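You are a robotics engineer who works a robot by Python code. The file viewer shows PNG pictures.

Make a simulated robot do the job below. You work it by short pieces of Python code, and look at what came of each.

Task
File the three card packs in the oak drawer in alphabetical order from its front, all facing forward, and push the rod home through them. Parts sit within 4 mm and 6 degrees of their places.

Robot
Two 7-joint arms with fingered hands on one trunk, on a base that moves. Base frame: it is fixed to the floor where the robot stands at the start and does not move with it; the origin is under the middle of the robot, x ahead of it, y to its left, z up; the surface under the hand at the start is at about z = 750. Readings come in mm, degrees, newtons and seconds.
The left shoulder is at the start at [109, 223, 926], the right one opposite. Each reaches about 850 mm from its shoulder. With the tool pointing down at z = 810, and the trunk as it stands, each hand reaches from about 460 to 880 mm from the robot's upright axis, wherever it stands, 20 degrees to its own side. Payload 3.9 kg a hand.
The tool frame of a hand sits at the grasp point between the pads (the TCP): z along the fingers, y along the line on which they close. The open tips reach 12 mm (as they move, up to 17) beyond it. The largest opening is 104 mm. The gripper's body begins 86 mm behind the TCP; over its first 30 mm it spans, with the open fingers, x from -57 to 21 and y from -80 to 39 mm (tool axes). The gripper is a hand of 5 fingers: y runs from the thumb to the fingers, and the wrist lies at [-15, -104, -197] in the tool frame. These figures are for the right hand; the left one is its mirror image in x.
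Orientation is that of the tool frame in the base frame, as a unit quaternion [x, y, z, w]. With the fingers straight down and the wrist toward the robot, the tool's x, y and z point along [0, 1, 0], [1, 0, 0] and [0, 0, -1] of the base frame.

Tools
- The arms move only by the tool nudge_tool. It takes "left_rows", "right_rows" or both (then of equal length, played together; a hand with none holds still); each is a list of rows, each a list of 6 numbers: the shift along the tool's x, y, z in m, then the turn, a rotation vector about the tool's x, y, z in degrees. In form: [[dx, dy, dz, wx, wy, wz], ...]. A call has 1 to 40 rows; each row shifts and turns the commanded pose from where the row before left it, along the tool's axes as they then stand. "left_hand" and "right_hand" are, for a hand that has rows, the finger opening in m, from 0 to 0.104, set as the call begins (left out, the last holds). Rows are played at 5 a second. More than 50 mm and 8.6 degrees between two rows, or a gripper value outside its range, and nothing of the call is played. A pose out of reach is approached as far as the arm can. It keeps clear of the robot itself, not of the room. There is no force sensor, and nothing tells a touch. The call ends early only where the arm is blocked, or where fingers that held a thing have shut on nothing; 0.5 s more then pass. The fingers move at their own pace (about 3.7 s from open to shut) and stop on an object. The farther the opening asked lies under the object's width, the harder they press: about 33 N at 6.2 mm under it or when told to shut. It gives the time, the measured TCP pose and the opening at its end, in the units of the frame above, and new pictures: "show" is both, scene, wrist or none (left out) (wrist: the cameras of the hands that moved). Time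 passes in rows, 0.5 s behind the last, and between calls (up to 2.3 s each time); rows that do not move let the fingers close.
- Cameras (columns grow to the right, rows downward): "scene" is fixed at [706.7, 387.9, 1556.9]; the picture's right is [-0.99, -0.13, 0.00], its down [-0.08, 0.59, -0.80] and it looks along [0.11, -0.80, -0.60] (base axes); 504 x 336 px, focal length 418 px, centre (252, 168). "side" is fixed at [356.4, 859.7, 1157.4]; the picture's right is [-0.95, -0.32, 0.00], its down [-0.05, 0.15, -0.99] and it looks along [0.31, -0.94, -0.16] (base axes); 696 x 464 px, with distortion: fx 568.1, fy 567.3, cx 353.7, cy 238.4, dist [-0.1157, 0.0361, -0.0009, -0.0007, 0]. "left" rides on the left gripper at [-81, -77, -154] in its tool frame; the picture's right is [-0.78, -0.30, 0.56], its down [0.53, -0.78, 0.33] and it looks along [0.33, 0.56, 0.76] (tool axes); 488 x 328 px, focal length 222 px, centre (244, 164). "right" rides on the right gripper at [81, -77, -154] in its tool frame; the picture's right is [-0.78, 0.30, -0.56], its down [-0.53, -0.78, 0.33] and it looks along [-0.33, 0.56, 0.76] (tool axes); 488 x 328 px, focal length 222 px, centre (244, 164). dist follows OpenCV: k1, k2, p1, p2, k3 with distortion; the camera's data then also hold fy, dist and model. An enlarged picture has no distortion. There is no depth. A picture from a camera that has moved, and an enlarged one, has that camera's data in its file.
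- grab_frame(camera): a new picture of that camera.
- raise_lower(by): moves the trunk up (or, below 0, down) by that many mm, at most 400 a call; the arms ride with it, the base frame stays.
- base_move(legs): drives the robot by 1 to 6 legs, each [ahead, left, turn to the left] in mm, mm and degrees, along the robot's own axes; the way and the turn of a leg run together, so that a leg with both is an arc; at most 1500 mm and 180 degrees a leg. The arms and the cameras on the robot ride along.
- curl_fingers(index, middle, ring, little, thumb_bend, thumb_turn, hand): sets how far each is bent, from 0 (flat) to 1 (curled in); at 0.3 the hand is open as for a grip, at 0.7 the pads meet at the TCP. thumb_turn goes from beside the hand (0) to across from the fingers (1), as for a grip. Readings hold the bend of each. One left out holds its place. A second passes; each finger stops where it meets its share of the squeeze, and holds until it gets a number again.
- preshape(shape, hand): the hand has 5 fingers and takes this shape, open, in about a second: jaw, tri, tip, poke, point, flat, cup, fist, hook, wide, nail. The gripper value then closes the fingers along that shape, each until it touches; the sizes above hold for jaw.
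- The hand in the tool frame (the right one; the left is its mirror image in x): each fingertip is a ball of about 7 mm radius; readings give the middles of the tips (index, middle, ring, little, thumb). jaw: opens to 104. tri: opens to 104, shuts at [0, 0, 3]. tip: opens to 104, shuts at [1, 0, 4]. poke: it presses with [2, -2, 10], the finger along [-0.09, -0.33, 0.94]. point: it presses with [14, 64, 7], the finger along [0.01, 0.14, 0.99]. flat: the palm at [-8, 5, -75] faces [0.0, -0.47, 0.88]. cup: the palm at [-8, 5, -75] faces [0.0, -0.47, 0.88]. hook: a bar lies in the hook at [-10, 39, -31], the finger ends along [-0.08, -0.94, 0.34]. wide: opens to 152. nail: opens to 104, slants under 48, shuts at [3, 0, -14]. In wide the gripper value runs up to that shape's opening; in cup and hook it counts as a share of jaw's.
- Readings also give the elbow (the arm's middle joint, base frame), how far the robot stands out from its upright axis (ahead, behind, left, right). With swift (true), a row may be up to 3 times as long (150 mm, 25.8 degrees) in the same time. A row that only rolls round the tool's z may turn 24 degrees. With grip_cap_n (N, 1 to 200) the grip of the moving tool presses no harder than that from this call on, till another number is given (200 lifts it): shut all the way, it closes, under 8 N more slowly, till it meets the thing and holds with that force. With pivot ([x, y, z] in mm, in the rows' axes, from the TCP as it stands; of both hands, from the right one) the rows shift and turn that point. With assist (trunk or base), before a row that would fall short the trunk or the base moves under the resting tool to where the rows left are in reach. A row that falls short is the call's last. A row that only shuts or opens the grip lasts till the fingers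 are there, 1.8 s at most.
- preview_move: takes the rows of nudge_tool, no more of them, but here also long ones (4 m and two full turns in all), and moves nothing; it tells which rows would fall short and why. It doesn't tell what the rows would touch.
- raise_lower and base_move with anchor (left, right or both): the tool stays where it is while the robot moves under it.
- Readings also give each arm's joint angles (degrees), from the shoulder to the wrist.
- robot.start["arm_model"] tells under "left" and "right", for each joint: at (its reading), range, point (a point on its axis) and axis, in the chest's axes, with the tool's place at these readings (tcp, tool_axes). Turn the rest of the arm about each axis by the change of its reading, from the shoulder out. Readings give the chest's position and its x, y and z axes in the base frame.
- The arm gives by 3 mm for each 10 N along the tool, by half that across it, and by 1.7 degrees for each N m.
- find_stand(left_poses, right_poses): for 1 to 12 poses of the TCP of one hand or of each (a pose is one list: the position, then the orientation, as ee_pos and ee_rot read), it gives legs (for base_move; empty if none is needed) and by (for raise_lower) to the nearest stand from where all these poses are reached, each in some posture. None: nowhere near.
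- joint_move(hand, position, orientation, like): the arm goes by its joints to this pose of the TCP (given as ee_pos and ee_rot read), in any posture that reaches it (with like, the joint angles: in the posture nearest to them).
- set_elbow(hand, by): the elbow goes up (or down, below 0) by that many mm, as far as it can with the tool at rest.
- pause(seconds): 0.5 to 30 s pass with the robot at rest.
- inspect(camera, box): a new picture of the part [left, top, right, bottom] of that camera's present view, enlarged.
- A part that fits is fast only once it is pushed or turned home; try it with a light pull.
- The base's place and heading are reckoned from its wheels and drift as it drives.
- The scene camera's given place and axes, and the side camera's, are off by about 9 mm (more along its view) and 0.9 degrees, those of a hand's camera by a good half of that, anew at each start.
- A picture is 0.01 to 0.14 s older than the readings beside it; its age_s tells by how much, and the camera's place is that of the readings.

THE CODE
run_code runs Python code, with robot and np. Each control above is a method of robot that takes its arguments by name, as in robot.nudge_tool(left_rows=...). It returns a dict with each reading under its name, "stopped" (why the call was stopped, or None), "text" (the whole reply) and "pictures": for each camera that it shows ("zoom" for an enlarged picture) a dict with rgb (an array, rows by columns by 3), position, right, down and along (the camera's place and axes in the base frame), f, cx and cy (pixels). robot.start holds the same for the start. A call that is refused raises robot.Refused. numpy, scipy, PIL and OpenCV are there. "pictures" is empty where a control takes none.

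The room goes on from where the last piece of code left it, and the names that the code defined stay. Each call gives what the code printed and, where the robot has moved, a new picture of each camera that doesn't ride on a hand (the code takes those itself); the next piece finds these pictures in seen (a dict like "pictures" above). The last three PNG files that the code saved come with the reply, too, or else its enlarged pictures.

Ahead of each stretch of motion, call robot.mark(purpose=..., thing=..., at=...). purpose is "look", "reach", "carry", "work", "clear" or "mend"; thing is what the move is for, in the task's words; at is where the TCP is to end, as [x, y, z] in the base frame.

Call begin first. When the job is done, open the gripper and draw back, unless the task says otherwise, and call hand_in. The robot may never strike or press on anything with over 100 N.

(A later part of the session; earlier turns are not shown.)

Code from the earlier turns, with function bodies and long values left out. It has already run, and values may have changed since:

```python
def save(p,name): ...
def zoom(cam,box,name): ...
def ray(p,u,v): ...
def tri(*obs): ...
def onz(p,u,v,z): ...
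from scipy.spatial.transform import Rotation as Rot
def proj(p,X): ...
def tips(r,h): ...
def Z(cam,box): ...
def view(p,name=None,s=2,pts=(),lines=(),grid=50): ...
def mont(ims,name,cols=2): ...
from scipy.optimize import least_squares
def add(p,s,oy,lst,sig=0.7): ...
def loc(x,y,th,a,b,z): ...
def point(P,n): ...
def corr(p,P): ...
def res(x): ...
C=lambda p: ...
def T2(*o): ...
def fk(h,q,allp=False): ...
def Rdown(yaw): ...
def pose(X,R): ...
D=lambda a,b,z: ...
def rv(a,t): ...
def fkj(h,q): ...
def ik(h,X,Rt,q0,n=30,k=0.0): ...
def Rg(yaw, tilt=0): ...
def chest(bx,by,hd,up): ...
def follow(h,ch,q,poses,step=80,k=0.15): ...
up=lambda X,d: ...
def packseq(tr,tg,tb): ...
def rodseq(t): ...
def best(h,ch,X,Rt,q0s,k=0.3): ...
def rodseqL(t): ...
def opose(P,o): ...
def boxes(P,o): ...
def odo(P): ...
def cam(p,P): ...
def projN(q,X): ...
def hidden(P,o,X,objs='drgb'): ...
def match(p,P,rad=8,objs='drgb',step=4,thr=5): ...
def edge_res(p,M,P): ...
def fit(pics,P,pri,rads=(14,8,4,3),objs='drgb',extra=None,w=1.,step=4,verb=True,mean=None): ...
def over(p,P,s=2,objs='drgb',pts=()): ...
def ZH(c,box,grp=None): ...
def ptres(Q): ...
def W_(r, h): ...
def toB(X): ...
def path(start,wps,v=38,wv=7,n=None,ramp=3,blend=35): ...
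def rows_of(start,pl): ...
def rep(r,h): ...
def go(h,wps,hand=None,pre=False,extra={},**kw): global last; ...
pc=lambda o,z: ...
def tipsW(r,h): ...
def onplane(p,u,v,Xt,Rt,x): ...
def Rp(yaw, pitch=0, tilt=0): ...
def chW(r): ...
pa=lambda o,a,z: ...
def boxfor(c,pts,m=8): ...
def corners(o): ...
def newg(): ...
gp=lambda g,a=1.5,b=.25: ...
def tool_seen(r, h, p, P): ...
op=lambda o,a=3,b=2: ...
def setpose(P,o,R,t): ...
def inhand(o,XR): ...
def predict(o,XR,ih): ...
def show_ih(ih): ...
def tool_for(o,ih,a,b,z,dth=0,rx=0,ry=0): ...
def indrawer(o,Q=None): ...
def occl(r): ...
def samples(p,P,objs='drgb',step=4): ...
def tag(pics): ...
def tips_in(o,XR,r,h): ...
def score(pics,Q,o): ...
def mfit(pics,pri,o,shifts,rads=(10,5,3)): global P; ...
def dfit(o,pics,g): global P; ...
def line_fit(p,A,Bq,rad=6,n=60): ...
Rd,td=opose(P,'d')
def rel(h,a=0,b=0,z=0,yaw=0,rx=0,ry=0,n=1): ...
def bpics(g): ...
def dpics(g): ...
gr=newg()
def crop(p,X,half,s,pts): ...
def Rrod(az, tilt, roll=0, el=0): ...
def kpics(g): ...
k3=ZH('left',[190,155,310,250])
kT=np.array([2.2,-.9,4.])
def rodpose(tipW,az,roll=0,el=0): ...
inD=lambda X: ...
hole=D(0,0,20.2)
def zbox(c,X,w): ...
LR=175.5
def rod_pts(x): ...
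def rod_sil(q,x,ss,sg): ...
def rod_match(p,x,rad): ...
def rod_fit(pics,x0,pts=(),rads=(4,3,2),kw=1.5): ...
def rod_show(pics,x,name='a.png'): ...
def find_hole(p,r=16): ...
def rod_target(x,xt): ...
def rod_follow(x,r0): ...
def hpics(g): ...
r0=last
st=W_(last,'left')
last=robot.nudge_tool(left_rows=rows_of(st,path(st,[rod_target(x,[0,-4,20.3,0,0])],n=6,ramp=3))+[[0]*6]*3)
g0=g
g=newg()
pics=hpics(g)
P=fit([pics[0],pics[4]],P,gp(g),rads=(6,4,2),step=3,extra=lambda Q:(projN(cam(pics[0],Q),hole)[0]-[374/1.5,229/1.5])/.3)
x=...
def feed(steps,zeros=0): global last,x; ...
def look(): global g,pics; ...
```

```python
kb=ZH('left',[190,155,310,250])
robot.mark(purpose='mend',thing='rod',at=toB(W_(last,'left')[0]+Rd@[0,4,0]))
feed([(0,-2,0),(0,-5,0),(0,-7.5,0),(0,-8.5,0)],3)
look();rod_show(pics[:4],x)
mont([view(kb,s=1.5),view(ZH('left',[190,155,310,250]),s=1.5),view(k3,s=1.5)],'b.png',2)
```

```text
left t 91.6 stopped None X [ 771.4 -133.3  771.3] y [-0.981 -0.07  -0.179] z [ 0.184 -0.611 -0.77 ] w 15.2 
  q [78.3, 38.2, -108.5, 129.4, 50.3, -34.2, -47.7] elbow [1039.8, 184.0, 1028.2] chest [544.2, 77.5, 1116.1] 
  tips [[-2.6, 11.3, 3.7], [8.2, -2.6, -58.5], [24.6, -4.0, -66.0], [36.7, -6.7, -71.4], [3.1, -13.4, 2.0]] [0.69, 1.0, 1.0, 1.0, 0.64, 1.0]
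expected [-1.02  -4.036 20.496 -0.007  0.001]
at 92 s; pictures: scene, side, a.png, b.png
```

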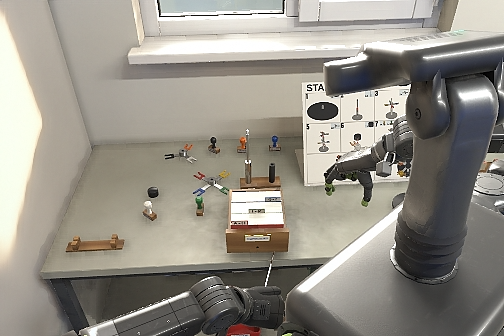

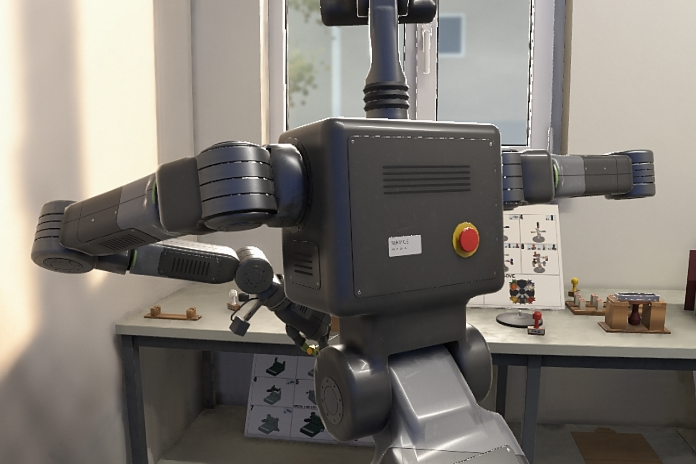

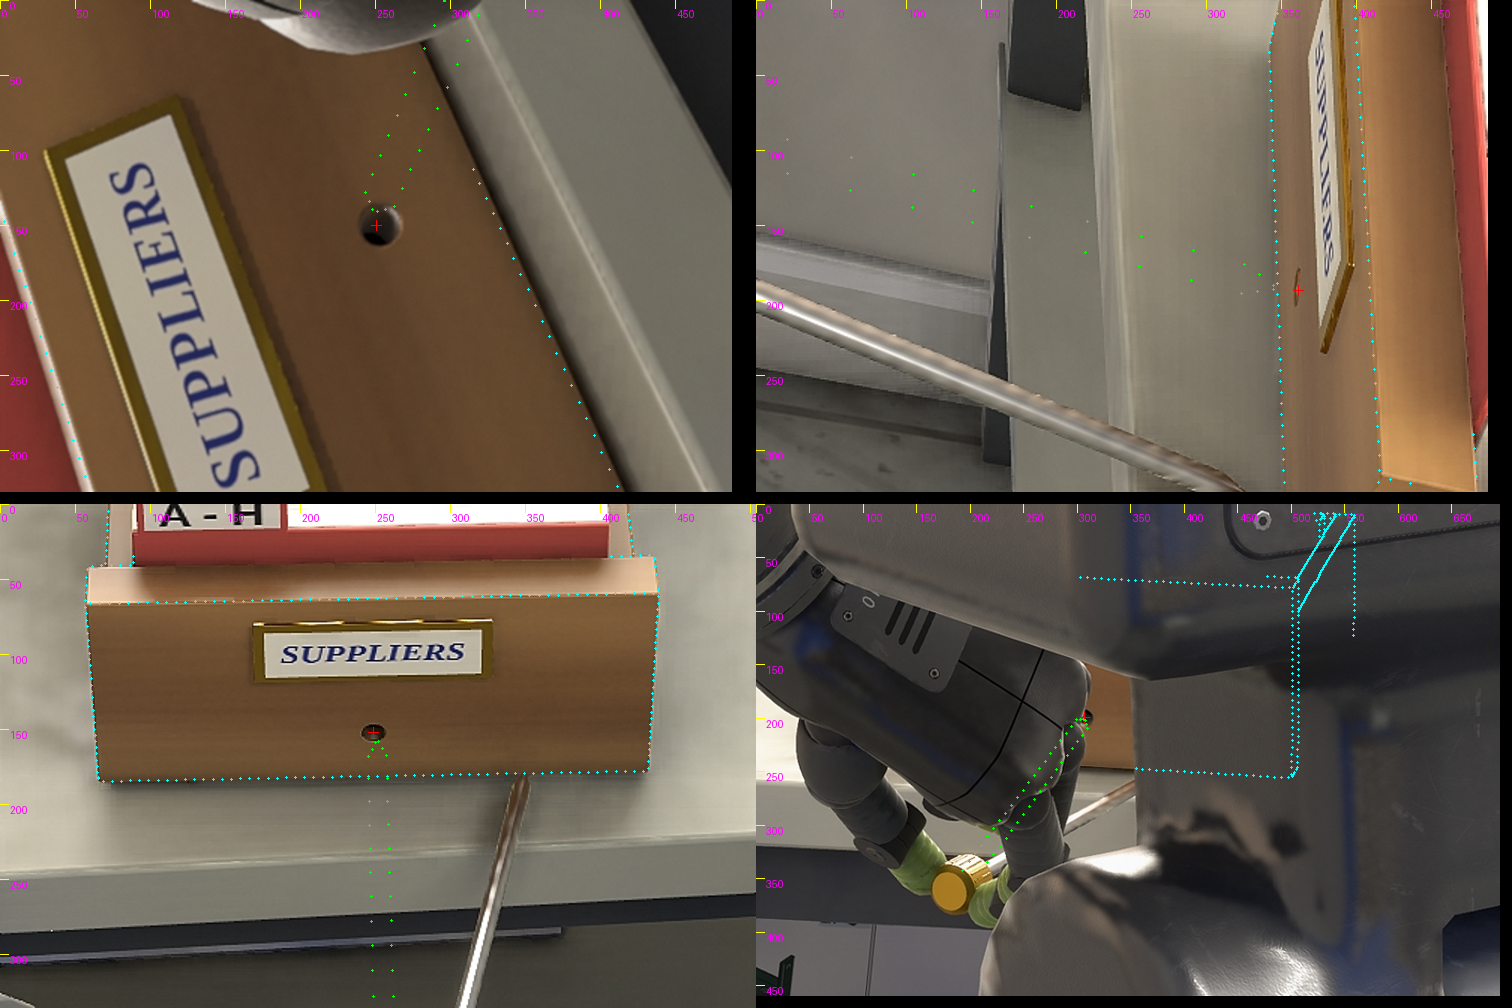

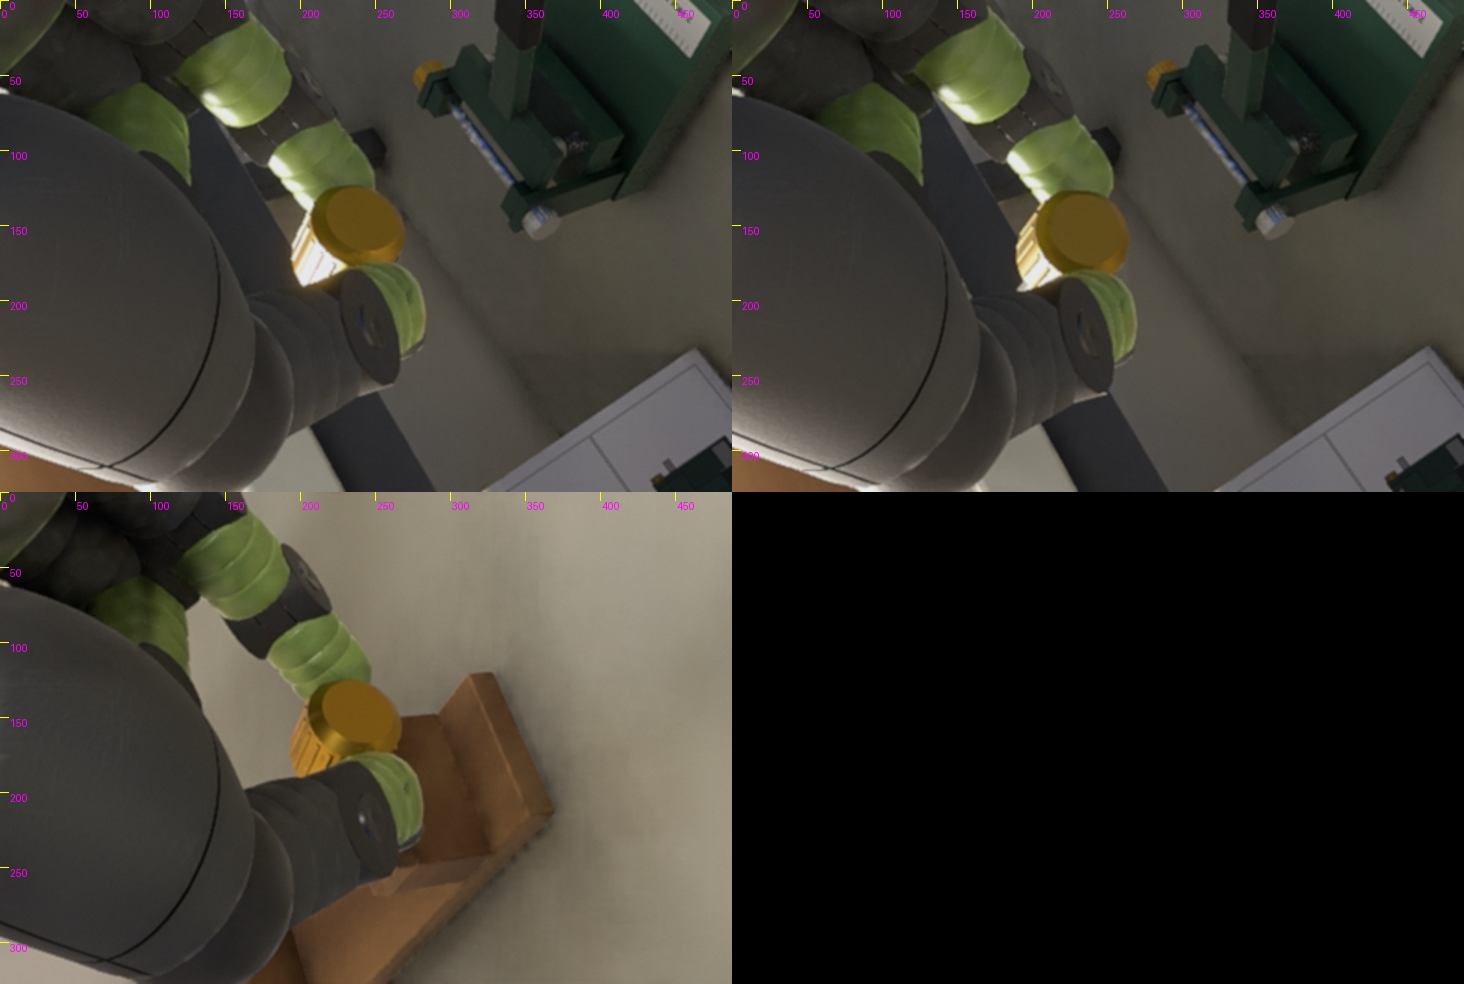

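```python
sc=tag([Z('scene',[216,236,316,303])])[0]
P=fit([pics[1],pics[5]],P,gp(gr),rads=(8,4,2),step=3,verb=False)
x=rod_fit([pics[1],pics[2],pics[5],sc],[-42,-8,12,-.23,-.04],pts=[(pics[1],0,(1246-756)/1.5,492/1.5,1.5),(pics[2],0,526/1.5,(772-504)/1.5,1.5),(pics[3],183.7,(951-756)/1.07,(890-504)/1.07,1.5)],rads=(4,3,2),kw=2)
rod_show([pics[1],pics[2],pics[3],pics[5]],x)
T,d=rod_pts(x);G=T-60*d;az=np.degrees(np.arctan2(d[1],d[0]));print(inD(G),az)
seq=[(G+[-25,-5,85],Rp(az+90)),(G+[0,0,-9],Rp(az+90)),(D(0,-65,16.5),Rp(P['dth']))]
for o in follow('right',chW(last),last['right_joint angles'],[('',*w) for w in seq],step=40):print('  ',*o)
st=W_(last,'right');print(robot.preview_move(right_rows=rows_of(st,seq))['text'])
oc=occl(last);n=len(oc)
def fake(XR):
    Ro,to=odo(P);r=dict(last);r['right_ee_pos']=toB(XR[0]);r['right_ee_rot']=Rot.from_matrix(Ro.T@XR[1]).as_quat();return r
XL,RL=W_(last,'left');Ls=oc[np.linalg.norm(oc[:,:3]-XL,axis=1)<260]
for w in seq:
    X,R=w;cs=np.array([[*(X+R@p),r_] for p,r_ in [([81,-77,-154],26),([8,40,-10],12),([8,30,-75],16),([5,-35,-80],24),([0,-40,-10],13),([-15,-60,-135],42),([45,-77,-158],10)]])
    print((np.linalg.norm(cs[:,None,:3]-Ls[None,:,:3],axis=2)-cs[:,None,3]-Ls[None,:,3]).min(1).round())
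```

```text
tip a,b,z [-40.99  -8.29  11.47] yaw -13.77 rise -3.38 knob [  -0.1 -178.7   21.5] read [   0.4 -176.4   20.7] [46, 60, 84, 74] tip in tool [133.4  30.4 112.9]
[-27.  -66.5  14.9] -95.66675967661003
    [ 77.  59. -87. 139.  47. -63.  51.] 0.0 5 [ 380. -430. 1058.]
    [ 64.  52. -90. 128.  31. -57.  52.] 0.0 16 [ 405. -418. 1000.]
    [ 70.  50. -92. 122.  45. -49.  34.] 0.0 22 [ 427. -424. 1016.]
every row is in reach
right fingertips at the last pose, as now bent (base frame): [[819.0, -240.0, 761.0], [821.0, -256.0, 761.0], [775.0, -279.0, 821.0], [775.0, -290.0, 827.0], [736.0, -258.0, 762.0]]
[122. 104. 114. 106. 104. 140. 156.]
[34. 87. 94. 79. 94. 86. 77.]
[47. 82. 95. 84. 95. 95. 90.]
at 92 s; pictures: scene, side, a.png
```

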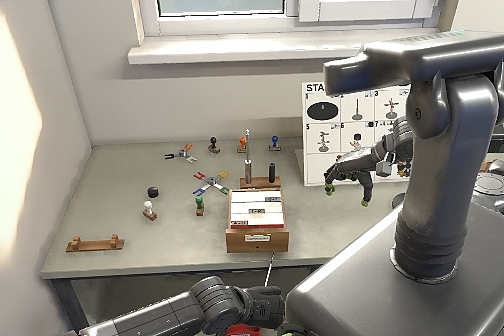

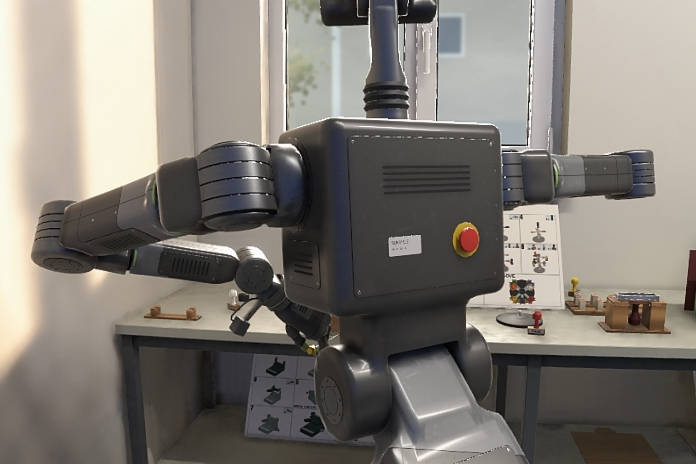

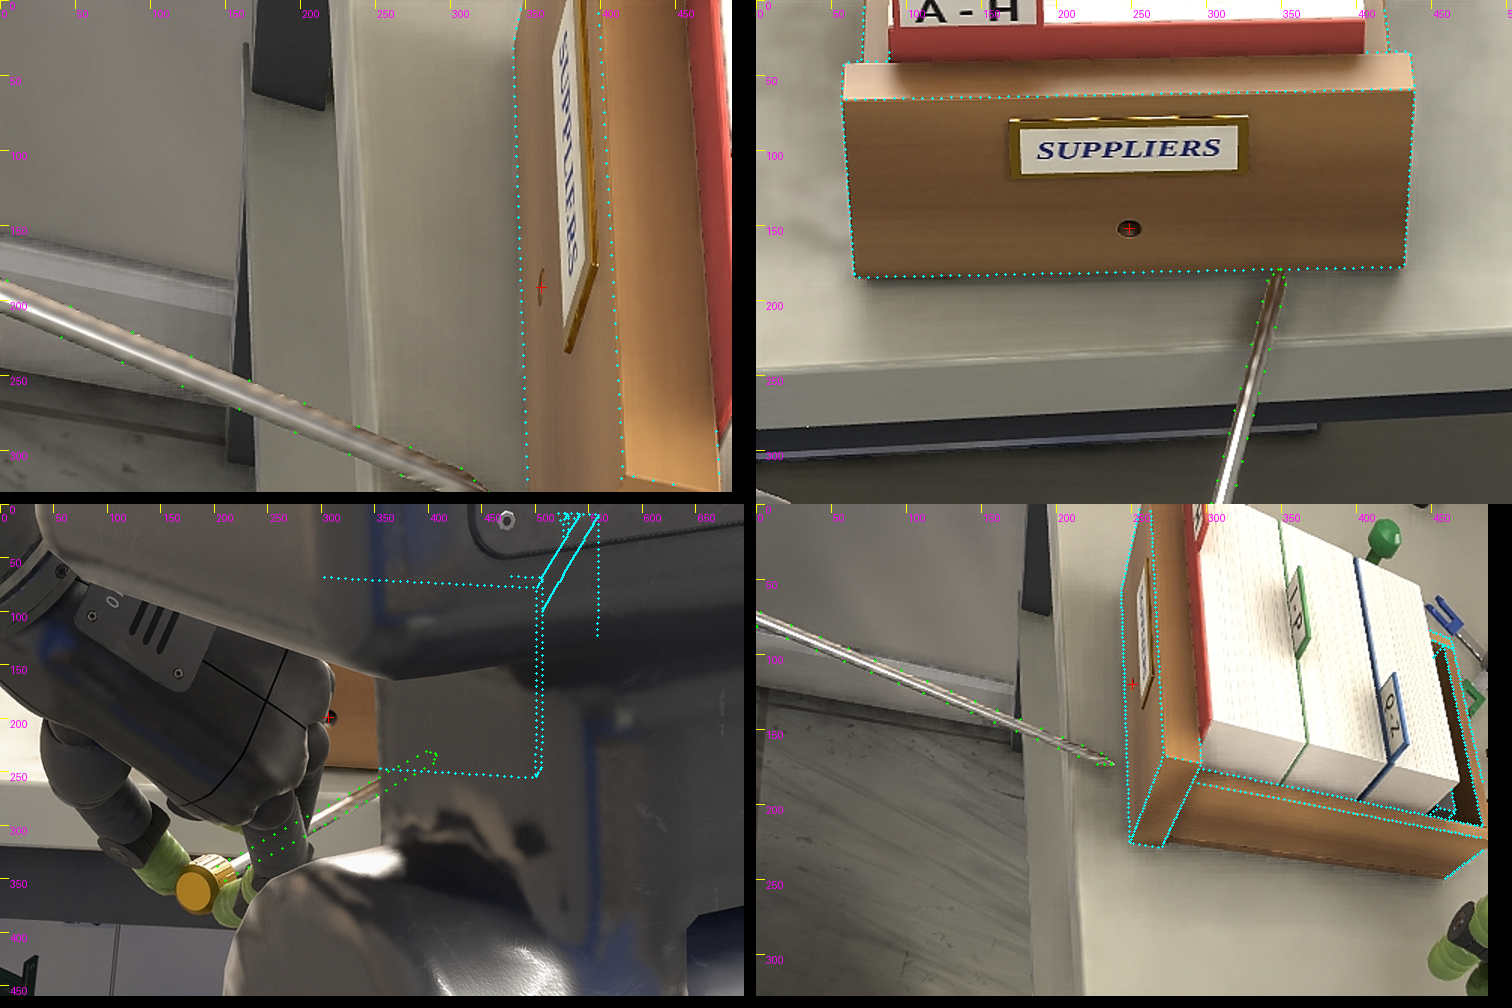

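```python
G=T-64*d;Rgd=Rp(P['dth'])
robot.mark(purpose='mend',thing='rod',at=toB(G+[0,0,-8]))
go('right',[(G+[-35,0,95],Rgd),(G+[0,0,42],Rgd),(G+[0,0,-8],Rgd)],hand=0.032,v=28,wv=6,blend=25)
gr=newg()
def gpics():
    global g
    g0=g;g=newg()
    for i in range(6):P[g+str(i)]=P[g0+str(i)]
    return tag([ZH('left',zbox('left',D(0,-20,20),82),g),ZH('right',[130,125,290,233],gr),Z('scene',[206,236,306,303]),Z('side',[280,290,396,367]),ZH('left',[140,225,290,326],g),ZH('right',[0,0,488,328],gr)])
pics=gpics();rod_show(pics,x)
```

```text
right t 95.1 stopped None X [ 759.9 -245.8  760.2] y [0.99  0.139 0.014] z [ 0.014  0.001 -1.   ] w 30.0 
  q [70.8, 54.1, -95.9, 126.9, 40.3, -46.4, 37.4] elbow [392.4, -428.7, 1024.1] chest [544.7, 77.9, 1116.4] 
  tips [[7.4, 22.4, 4.6], [-8.6, 20.4, 2.7], [-25.3, -6.7, -55.2], [-36.7, -8.6, -61.0], [-0.7, -23.5, 3.4]] [0.58, 0.61, 0.95, 0.96, 0.58, 1.0]
at 95 s; pictures: scene, side, a.png
```

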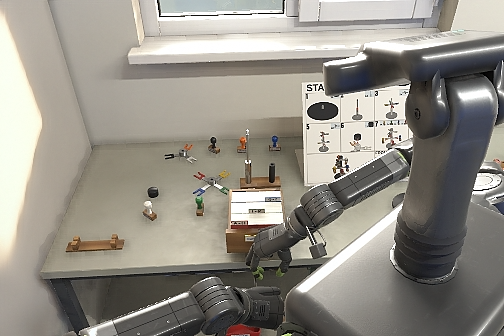

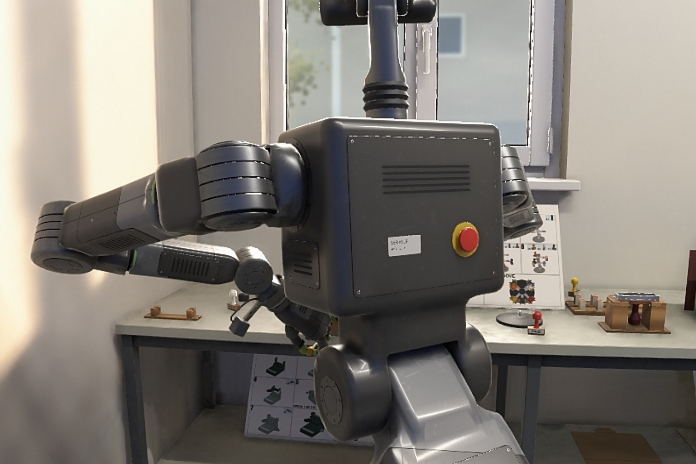

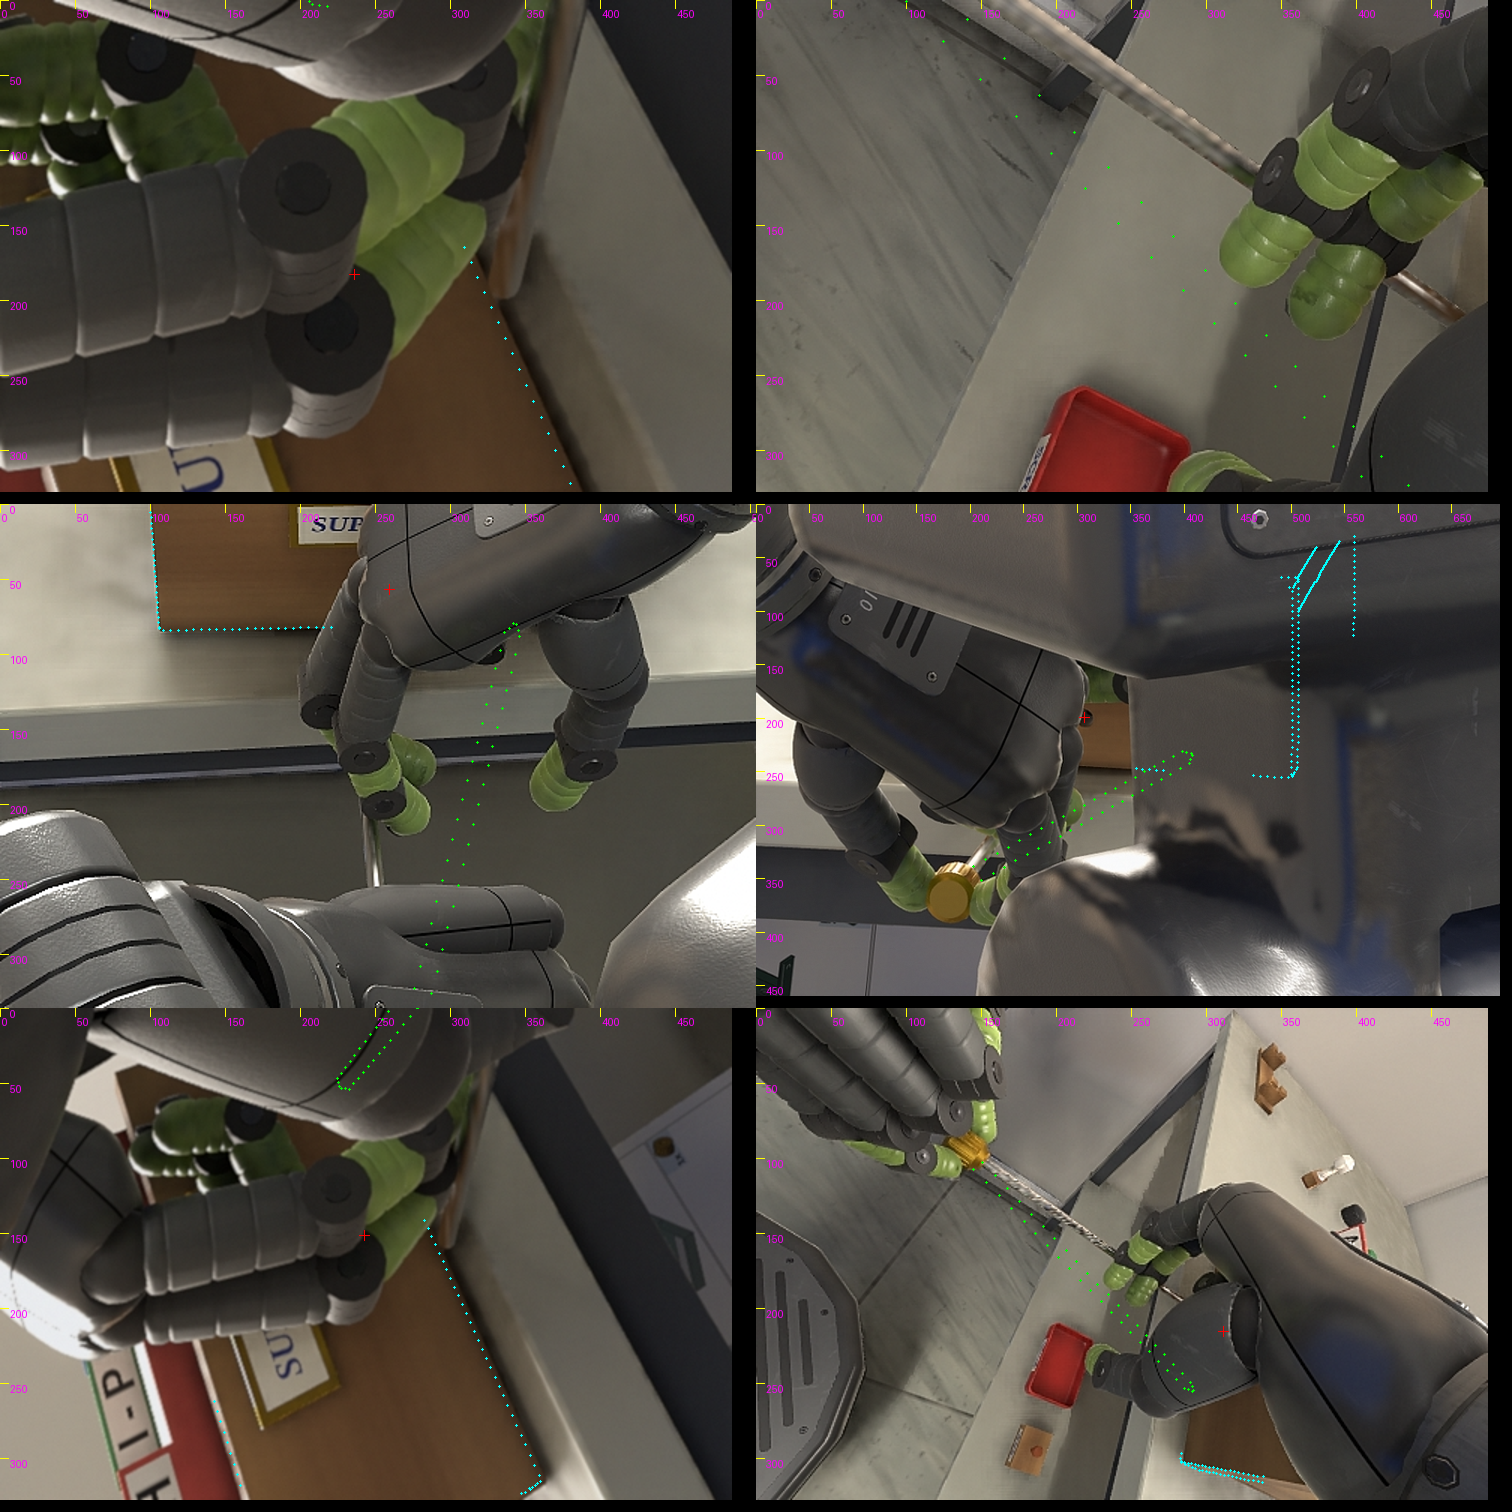

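```python
def line_res(p,uv,x):
    o,dd=ray(cam(p,P),*uv);T,d=rod_pts(x);n=np.cross(d,dd);return (T-o)@n/np.linalg.norm(n)
def rod_manual(x0,lines,pts):
    X,R=W_(last,'left');K=X+R@kT+Rd@[0,2.5,0]
    def f(x):
        T,d=rod_pts(x);return np.concatenate([[line_res(p,(u_,v_),x)/.7 for p,u_,v_ in lines],(T-LR*d-K)/2]+[(projN(cam(p,P),T-s*d)[0]-[u_,v_])/sg for p,s,u_,v_,sg in pts])
    so=least_squares(f,x0,x_scale=[1,1,1,.01,.01]);T,d=rod_pts(so.x);print('tip',so.x[:3].round(1),'deg',np.degrees(so.x[3:]).round(1),'knob',inD(T-LR*d),so.fun.round(1));return so.x
x=rod_manual([5,-4,4,0,-.08],[(pics[1],259/1.5,8/1.5),(pics[1],494/1.5,172/1.5),(pics[1],690/1.5,308/1.5),(pics[2],375/1.5,376/1.5),(pics[2],370/1.5,326/1.5),(pics[0],555/1.5,80/1.5)],[(pics[0],3,505/1.5,287/1.5,3),(pics[3],183.7,(947-756)/1.07,(898-504)/1.07,1.5)])
T,d=rod_pts(x)
for t in tipsW(last,'right')[[0,1,4]]:
    v=t-T;v-=d*(v@d);print(inD(t),'from rod axis',(Rd.T@v).round(1),np.linalg.norm(v).round(1))
rep(last,'left')
mont([view(ZH('left',[190,155,310,250]),s=1.5),view(ZH('right',[95,60,195,127]),s=1.5),crop(pics[3],T-LR*d,80,4.5,[]),view(kb,s=1.5)],'b.png',2)
```

```text
tip [14.3 -6.2  1.5] deg [ 3.8 -5.8] knob [   2.7 -180.4   19.1] [-0.1 -0.4 -1.   0.9  1.1 -1.1  0.2  0.9 -0.3 -0.1  0.4  0.4 -0. ]
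[ -4.8 -78.2   6.8] from rod axis [-14.3  -0.7  -2. ] 14.4
[ -6.8 -62.2   8.7] from rod axis [-17.3  -1.3   1.4] 17.4
[-50.7 -70.    7.4] from rod axis [-60.5  -3.9  -0.9] 60.6
left t 95.1 stopped None X [ 773.  -133.2  770.3] y [-0.981 -0.072 -0.178] z [ 0.185 -0.608 -0.773] w 14.9 
  q [78.1, 38.2, -108.5, 129.2, 50.2, -34.2, -47.6] elbow [1039.8, 184.0, 1028.2] chest [544.7, 77.9, 1116.4] 
  tips [[-1.0, 9.8, 2.3], [8.2, -2.6, -58.5], [24.6, -4.0, -66.0], [36.7, -6.7, -71.4], [-1.9, -14.0, 2.4]] [0.69, 1.0, 1.0, 1.0, 0.63, 1.0]
at 95 s; pictures: b.png
```

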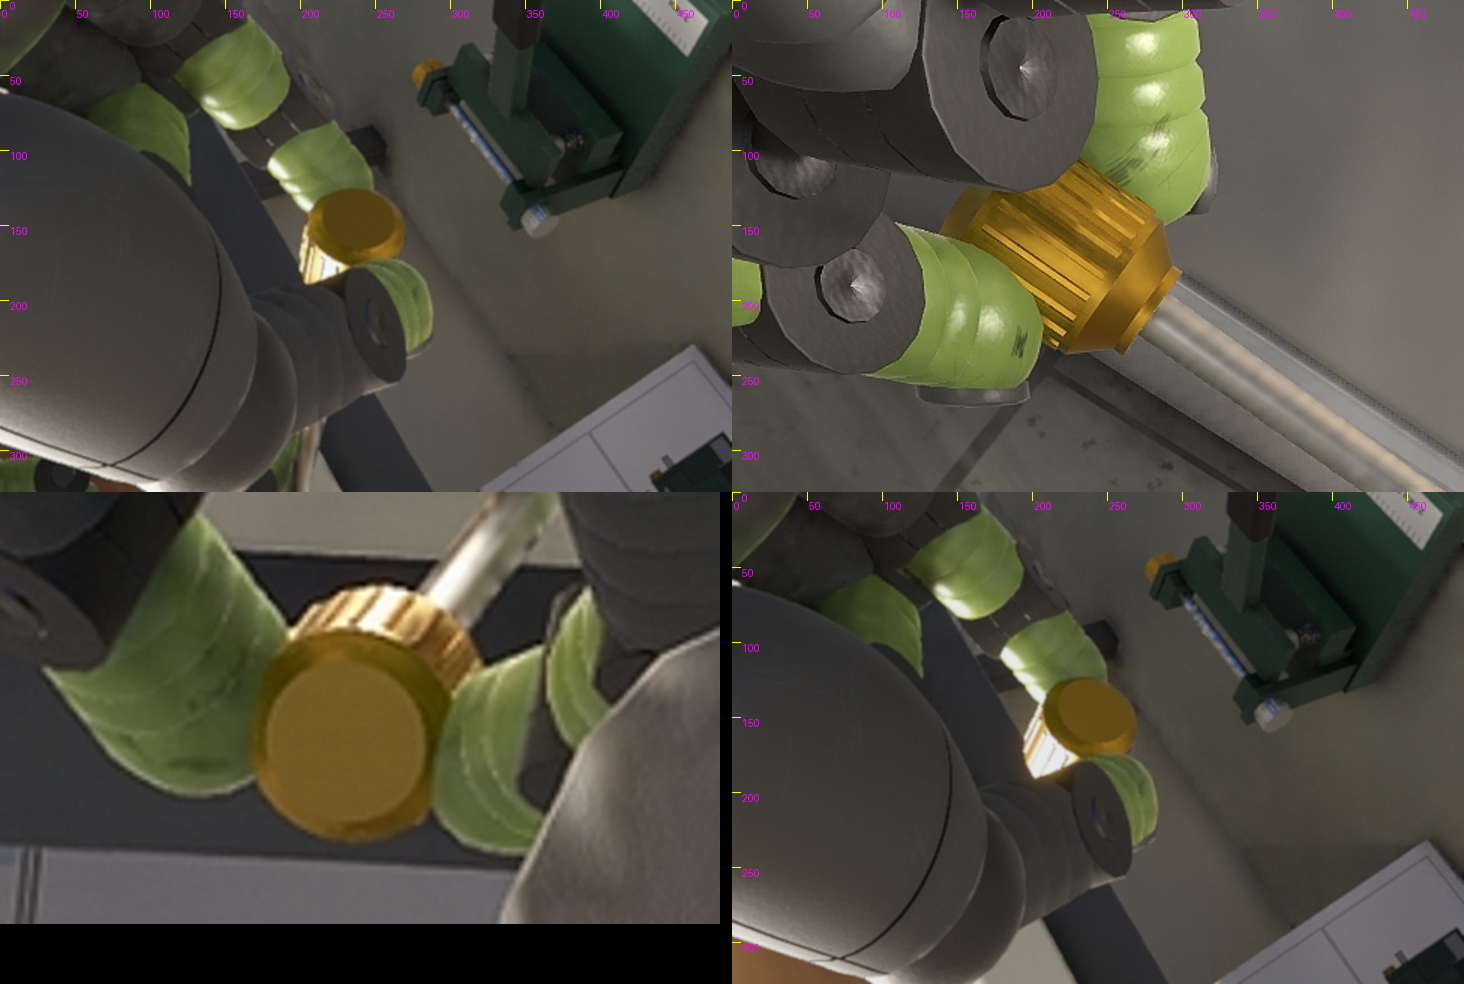

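```python
st=W_(last,'right');c_=inD(st[0]);print(c_)
go('right',[(D(c_[0]-2,c_[1],46),Rgd),(D(2,-70,46),Rgd),(D(2,-70,2.5),Rgd)],hand=0.066,v=14,ramp=2,blend=14)
gr=newg();pics=gpics();rod_show(pics,x)
```

```text
[-27.3 -70.8  11.1]
right t 97.7 stopped None X [ 789.7 -243.9  747.4] y [ 0.99   0.136 -0.02 ] z [-0.02  -0.001 -1.   ] w 67.0 
  q [70.3, 48.0, -94.8, 120.9, 42.5, -48.1, 36.4] elbow [428.0, -425.3, 1015.4] chest [546.3, 78.3, 1116.0] 
  tips [[7.8, 39.8, 4.1], [-9.1, 40.2, 3.5], [-25.3, -6.7, -55.2], [-36.7, -8.6, -61.0], [-0.2, -40.8, 3.4]] [0.45, 0.45, 0.95, 0.96, 0.44, 0.99]
at 98 s; pictures: scene, side, a.png
```

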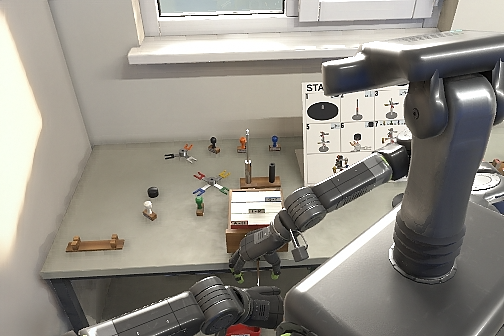

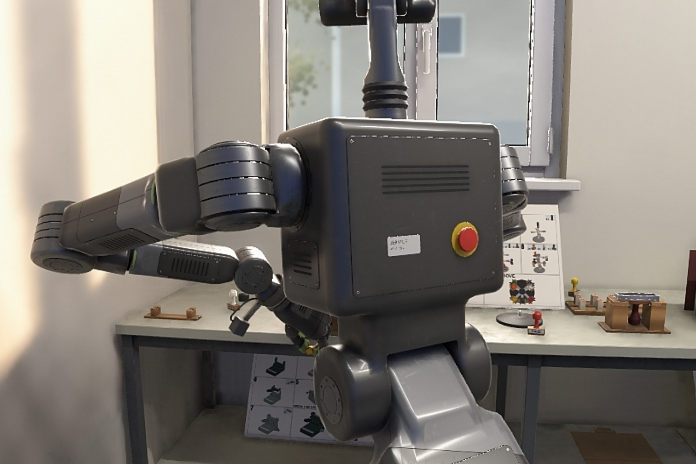

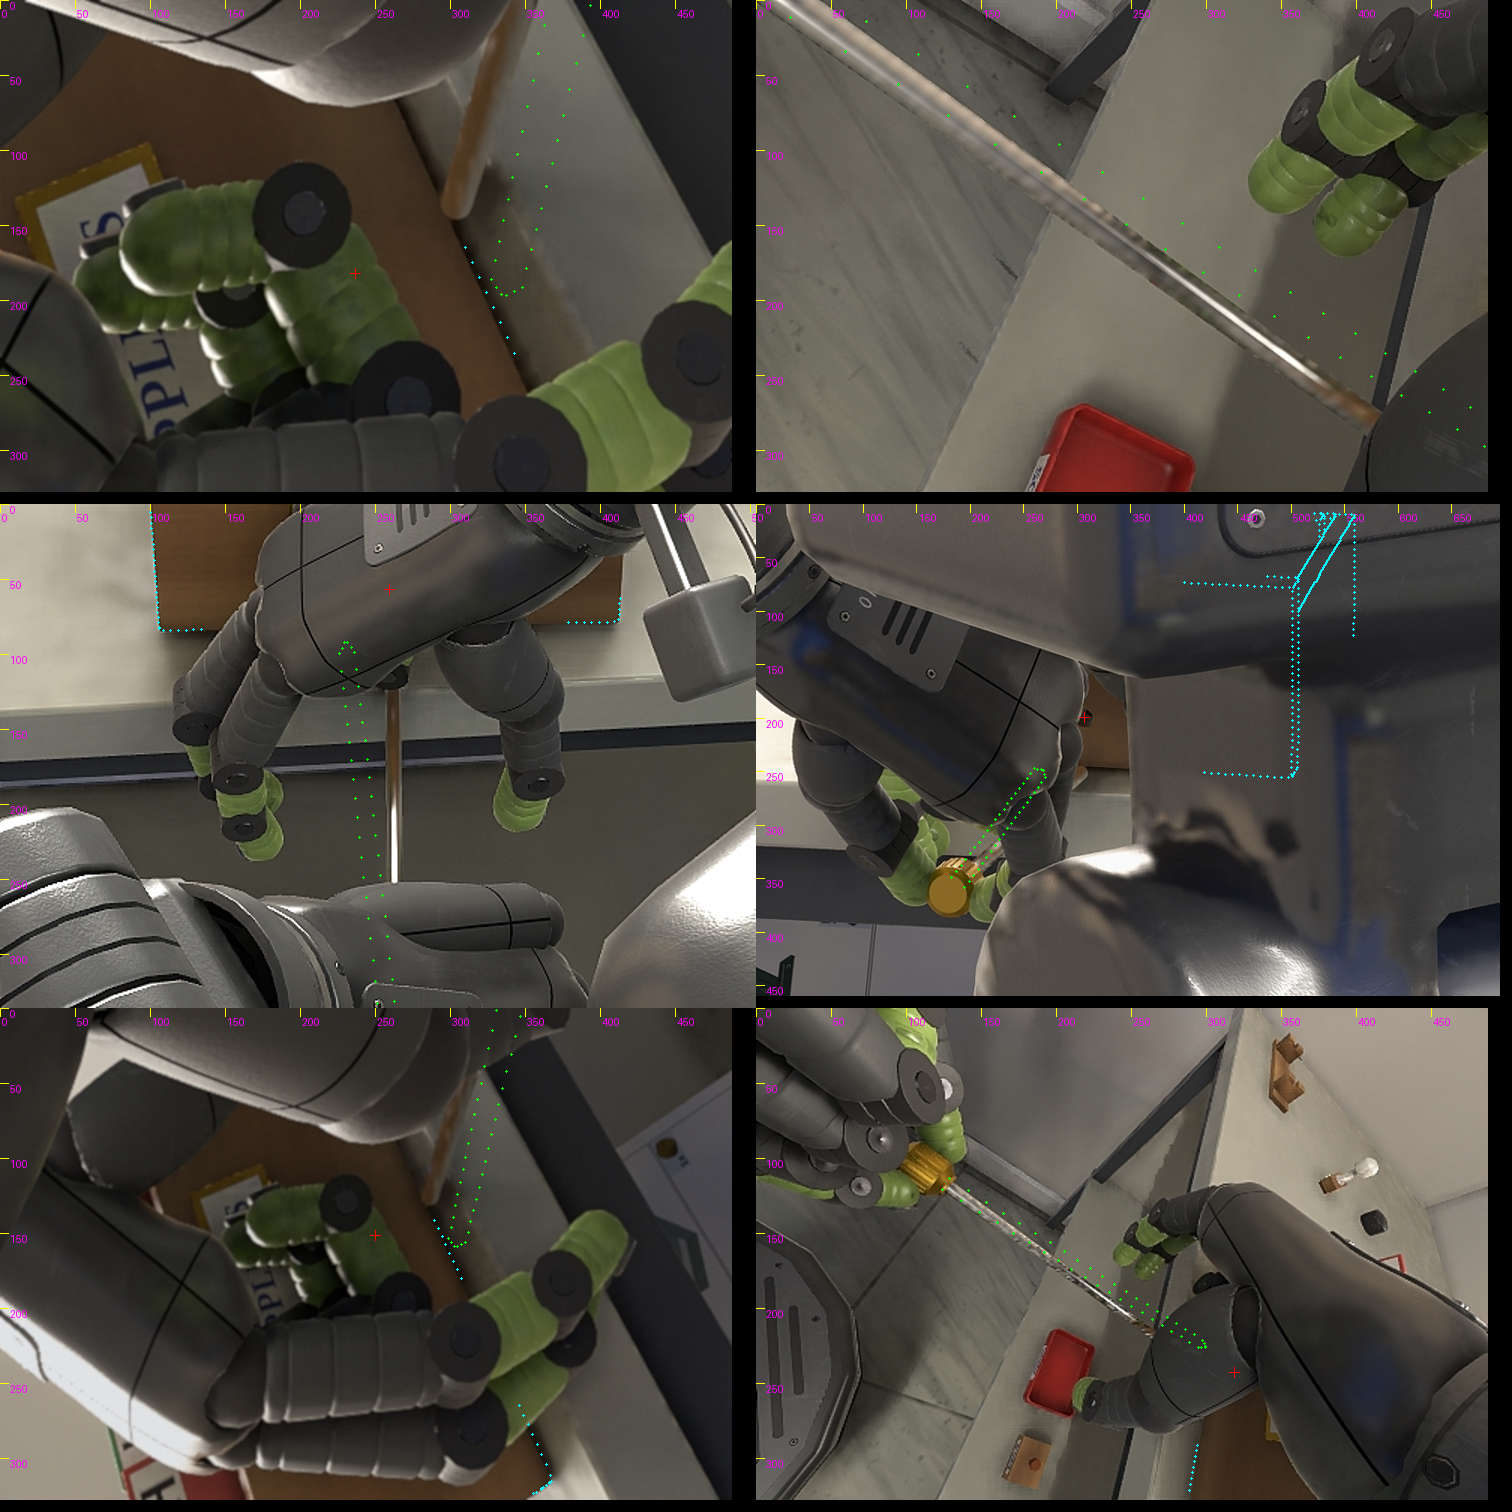

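```python
print(rep(last,'left')); print(rep(last,'right'))
print(last['text'])
```

```text
left t 97.7 stopped None X [ 773.  -133.2  771.1] y [-0.982 -0.069 -0.177] z [ 0.181 -0.611 -0.771] w 15.4 
  q [78.2, 38.2, -108.5, 129.4, 50.3, -34.2, -47.7] elbow [1039.8, 184.0, 1028.2] chest [546.3, 78.3, 1116.0] 
  tips [[-1.0, 9.8, 2.3], [8.2, -2.6, -58.5], [24.6, -4.0, -66.0], [36.7, -6.7, -71.4], [-0.5, -13.6, 1.7]] [0.69, 1.0, 1.0, 1.0, 0.63, 1.0]
None
right t 97.7 stopped None X [ 789.7 -243.9  747.4] y [ 0.99   0.136 -0.02 ] z [-0.02  -0.001 -1.   ] w 67.0 
  q [70.3, 48.0, -94.8, 120.9, 42.5, -48.1, 36.4] elbow [428.0, -425.3, 1015.4] chest [546.3, 78.3, 1116.0] 
  tips [[7.8, 39.8, 4.1], [-9.1, 40.2, 3.5], [-25.3, -6.7, -55.2], [-36.7, -8.6, -61.0], [-0.2, -40.8, 3.4]] [0.45, 0.45, 0.95, 0.96, 0.44, 0.99]
None
time: 97.7
left_ee_pos: [765.1, -137.0, 771.1]
left_ee_rot: [-0.664, 0.666, -0.296, -0.164]
left_width: 15.4
left_shape: tip
left_bend: [0.69, 1.0, 1.0, 1.0, 0.63, 1.0]
left_fingertips: [[-1.0, 9.8, 2.3], [8.2, -2.6, -58.5], [24.6, -4.0, -66.0], [36.7, -6.7, -71.4], [-0.5, -13.6, 1.7]]
left_joint angles: [78.2, 38.2, -108.5, 129.4, 50.3, -34.2, -47.7]
left_elbow: [1039.8, 184.0, 1028.2]
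right_ee_pos: [780.6, -247.9, 747.4]
right_ee_rot: [0.661, 0.75, -0.007, -0.007]
right_width: 67.0
right_shape: tri
right_bend: [0.45, 0.45, 0.95, 0.96, 0.44, 0.99]
right_fingertips: [[7.8, 39.8, 4.1], [-9.1, 40.2, 3.5], [-25.3, -6.7, -55.2], [-36.7, -8.6, -61.0], [-0.2, -40.8, 3.4]]
right_joint angles: [70.3, 48.0, -94.8, 120.9, 42.5, -48.1, 36.4]
right_elbow: [428.0, -425.3, 1015.4]
right joints allow a turn about the tool's z of: [80.0, -200.0]
trunk travel left (down, up): [-231.0, 160.0]
robot x, y, heading: [550.4, 77.3, -42.5]
stands out: [454.0, 402.0, 482.0, 519.0]
chest position: [546.3, 78.3, 1116.0]
chest axes: [[0.7362, -0.6703, -0.0932], [0.6732, 0.7394, 0.0003], [0.0687, -0.063, 0.9957]]
at 98 s; pictures: none, as the robot has not moved
```

```python
pics=gpics()
x=np.array([-4,-6,3,-0.03,-0.095])
x=rod_fit(pics,x)
rod_show(pics,x)
print([inD(t) for t in tipsW(last,'right')])
print([inD(t) for t in tipsW(last,'left')])
```

```text
tip a,b,z [-6.09 -1.75  1.41] yaw -3.44 rise -5.73 knob [   4.4 -176.1   18.9] read [   2.  -176.3   20.5] [9, 37, 30, 8, 10, 60] tip in tool [126.9  -1.1 127.8]
[array([ 42.2, -76.4,  -6.5]), array([ 42.6, -59.5,  -6. ]), array([ -3.1, -43.2,  53.6]), array([ -4.9, -31.8,  59.4]), array([-38.4, -68.4,  -4.3])]
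[array([  -8.2, -180.5,   17.9]), array([  -3.3, -210.9,   72.6]), array([  -5.4, -202.8,   88.7]), array([  -5.2, -196.7,  100.7]), array([  14.7, -179. ,   22.8])]
at 98 s; pictures: a.png
```

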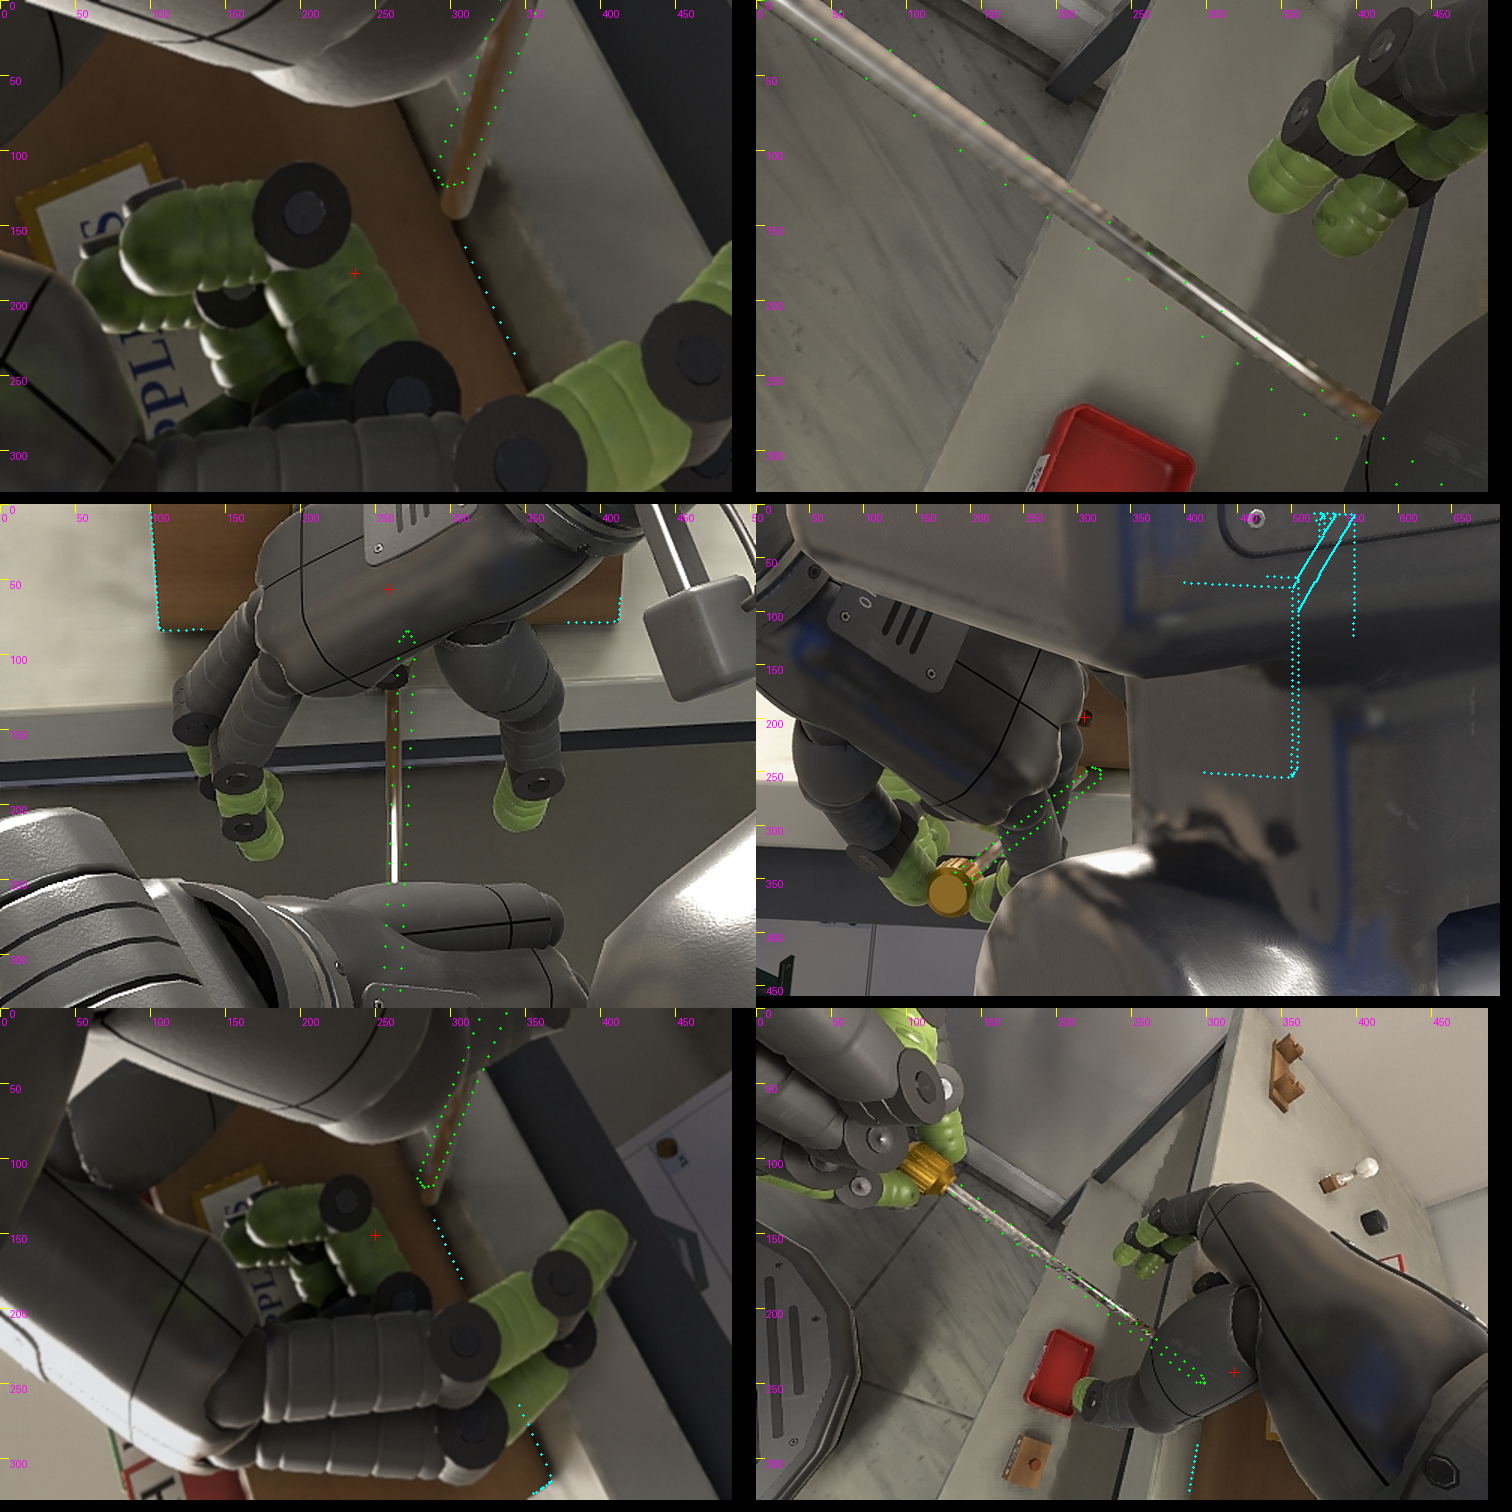

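```python
x=rod_manual(np.array([-1,-3,3,0,-0.095]),[(pics[0],331,30),(pics[2],263,200),(pics[2],262,140),(pics[1],200,133),(pics[1],360,243)],[(pics[0],0,303,146,2)])
x=rod_fit(pics,x,pts=[(pics[0],0,303,146,2)],rads=(3,2,2))
rod_show(pics,x)
```

```text
tip [-0.1 -4.3  3.4] deg [-0.2 -6.1] knob [   0.5 -178.8   21.9] [ 0.9 -0.2  0.3  0.3 -0.4 -0.7 -0.1  0.7 -0.4 -0. ]
tip a,b,z [-1.14 -1.39  2.74] yaw -1.39 rise -5.37 knob [   3.1 -176.1   19.1] read [   2.  -176.3   20.5] [15, 59, 51, 8, 20, 65] tip in tool [127.2  -6.2 127.5]
at 98 s; pictures: a.png
```

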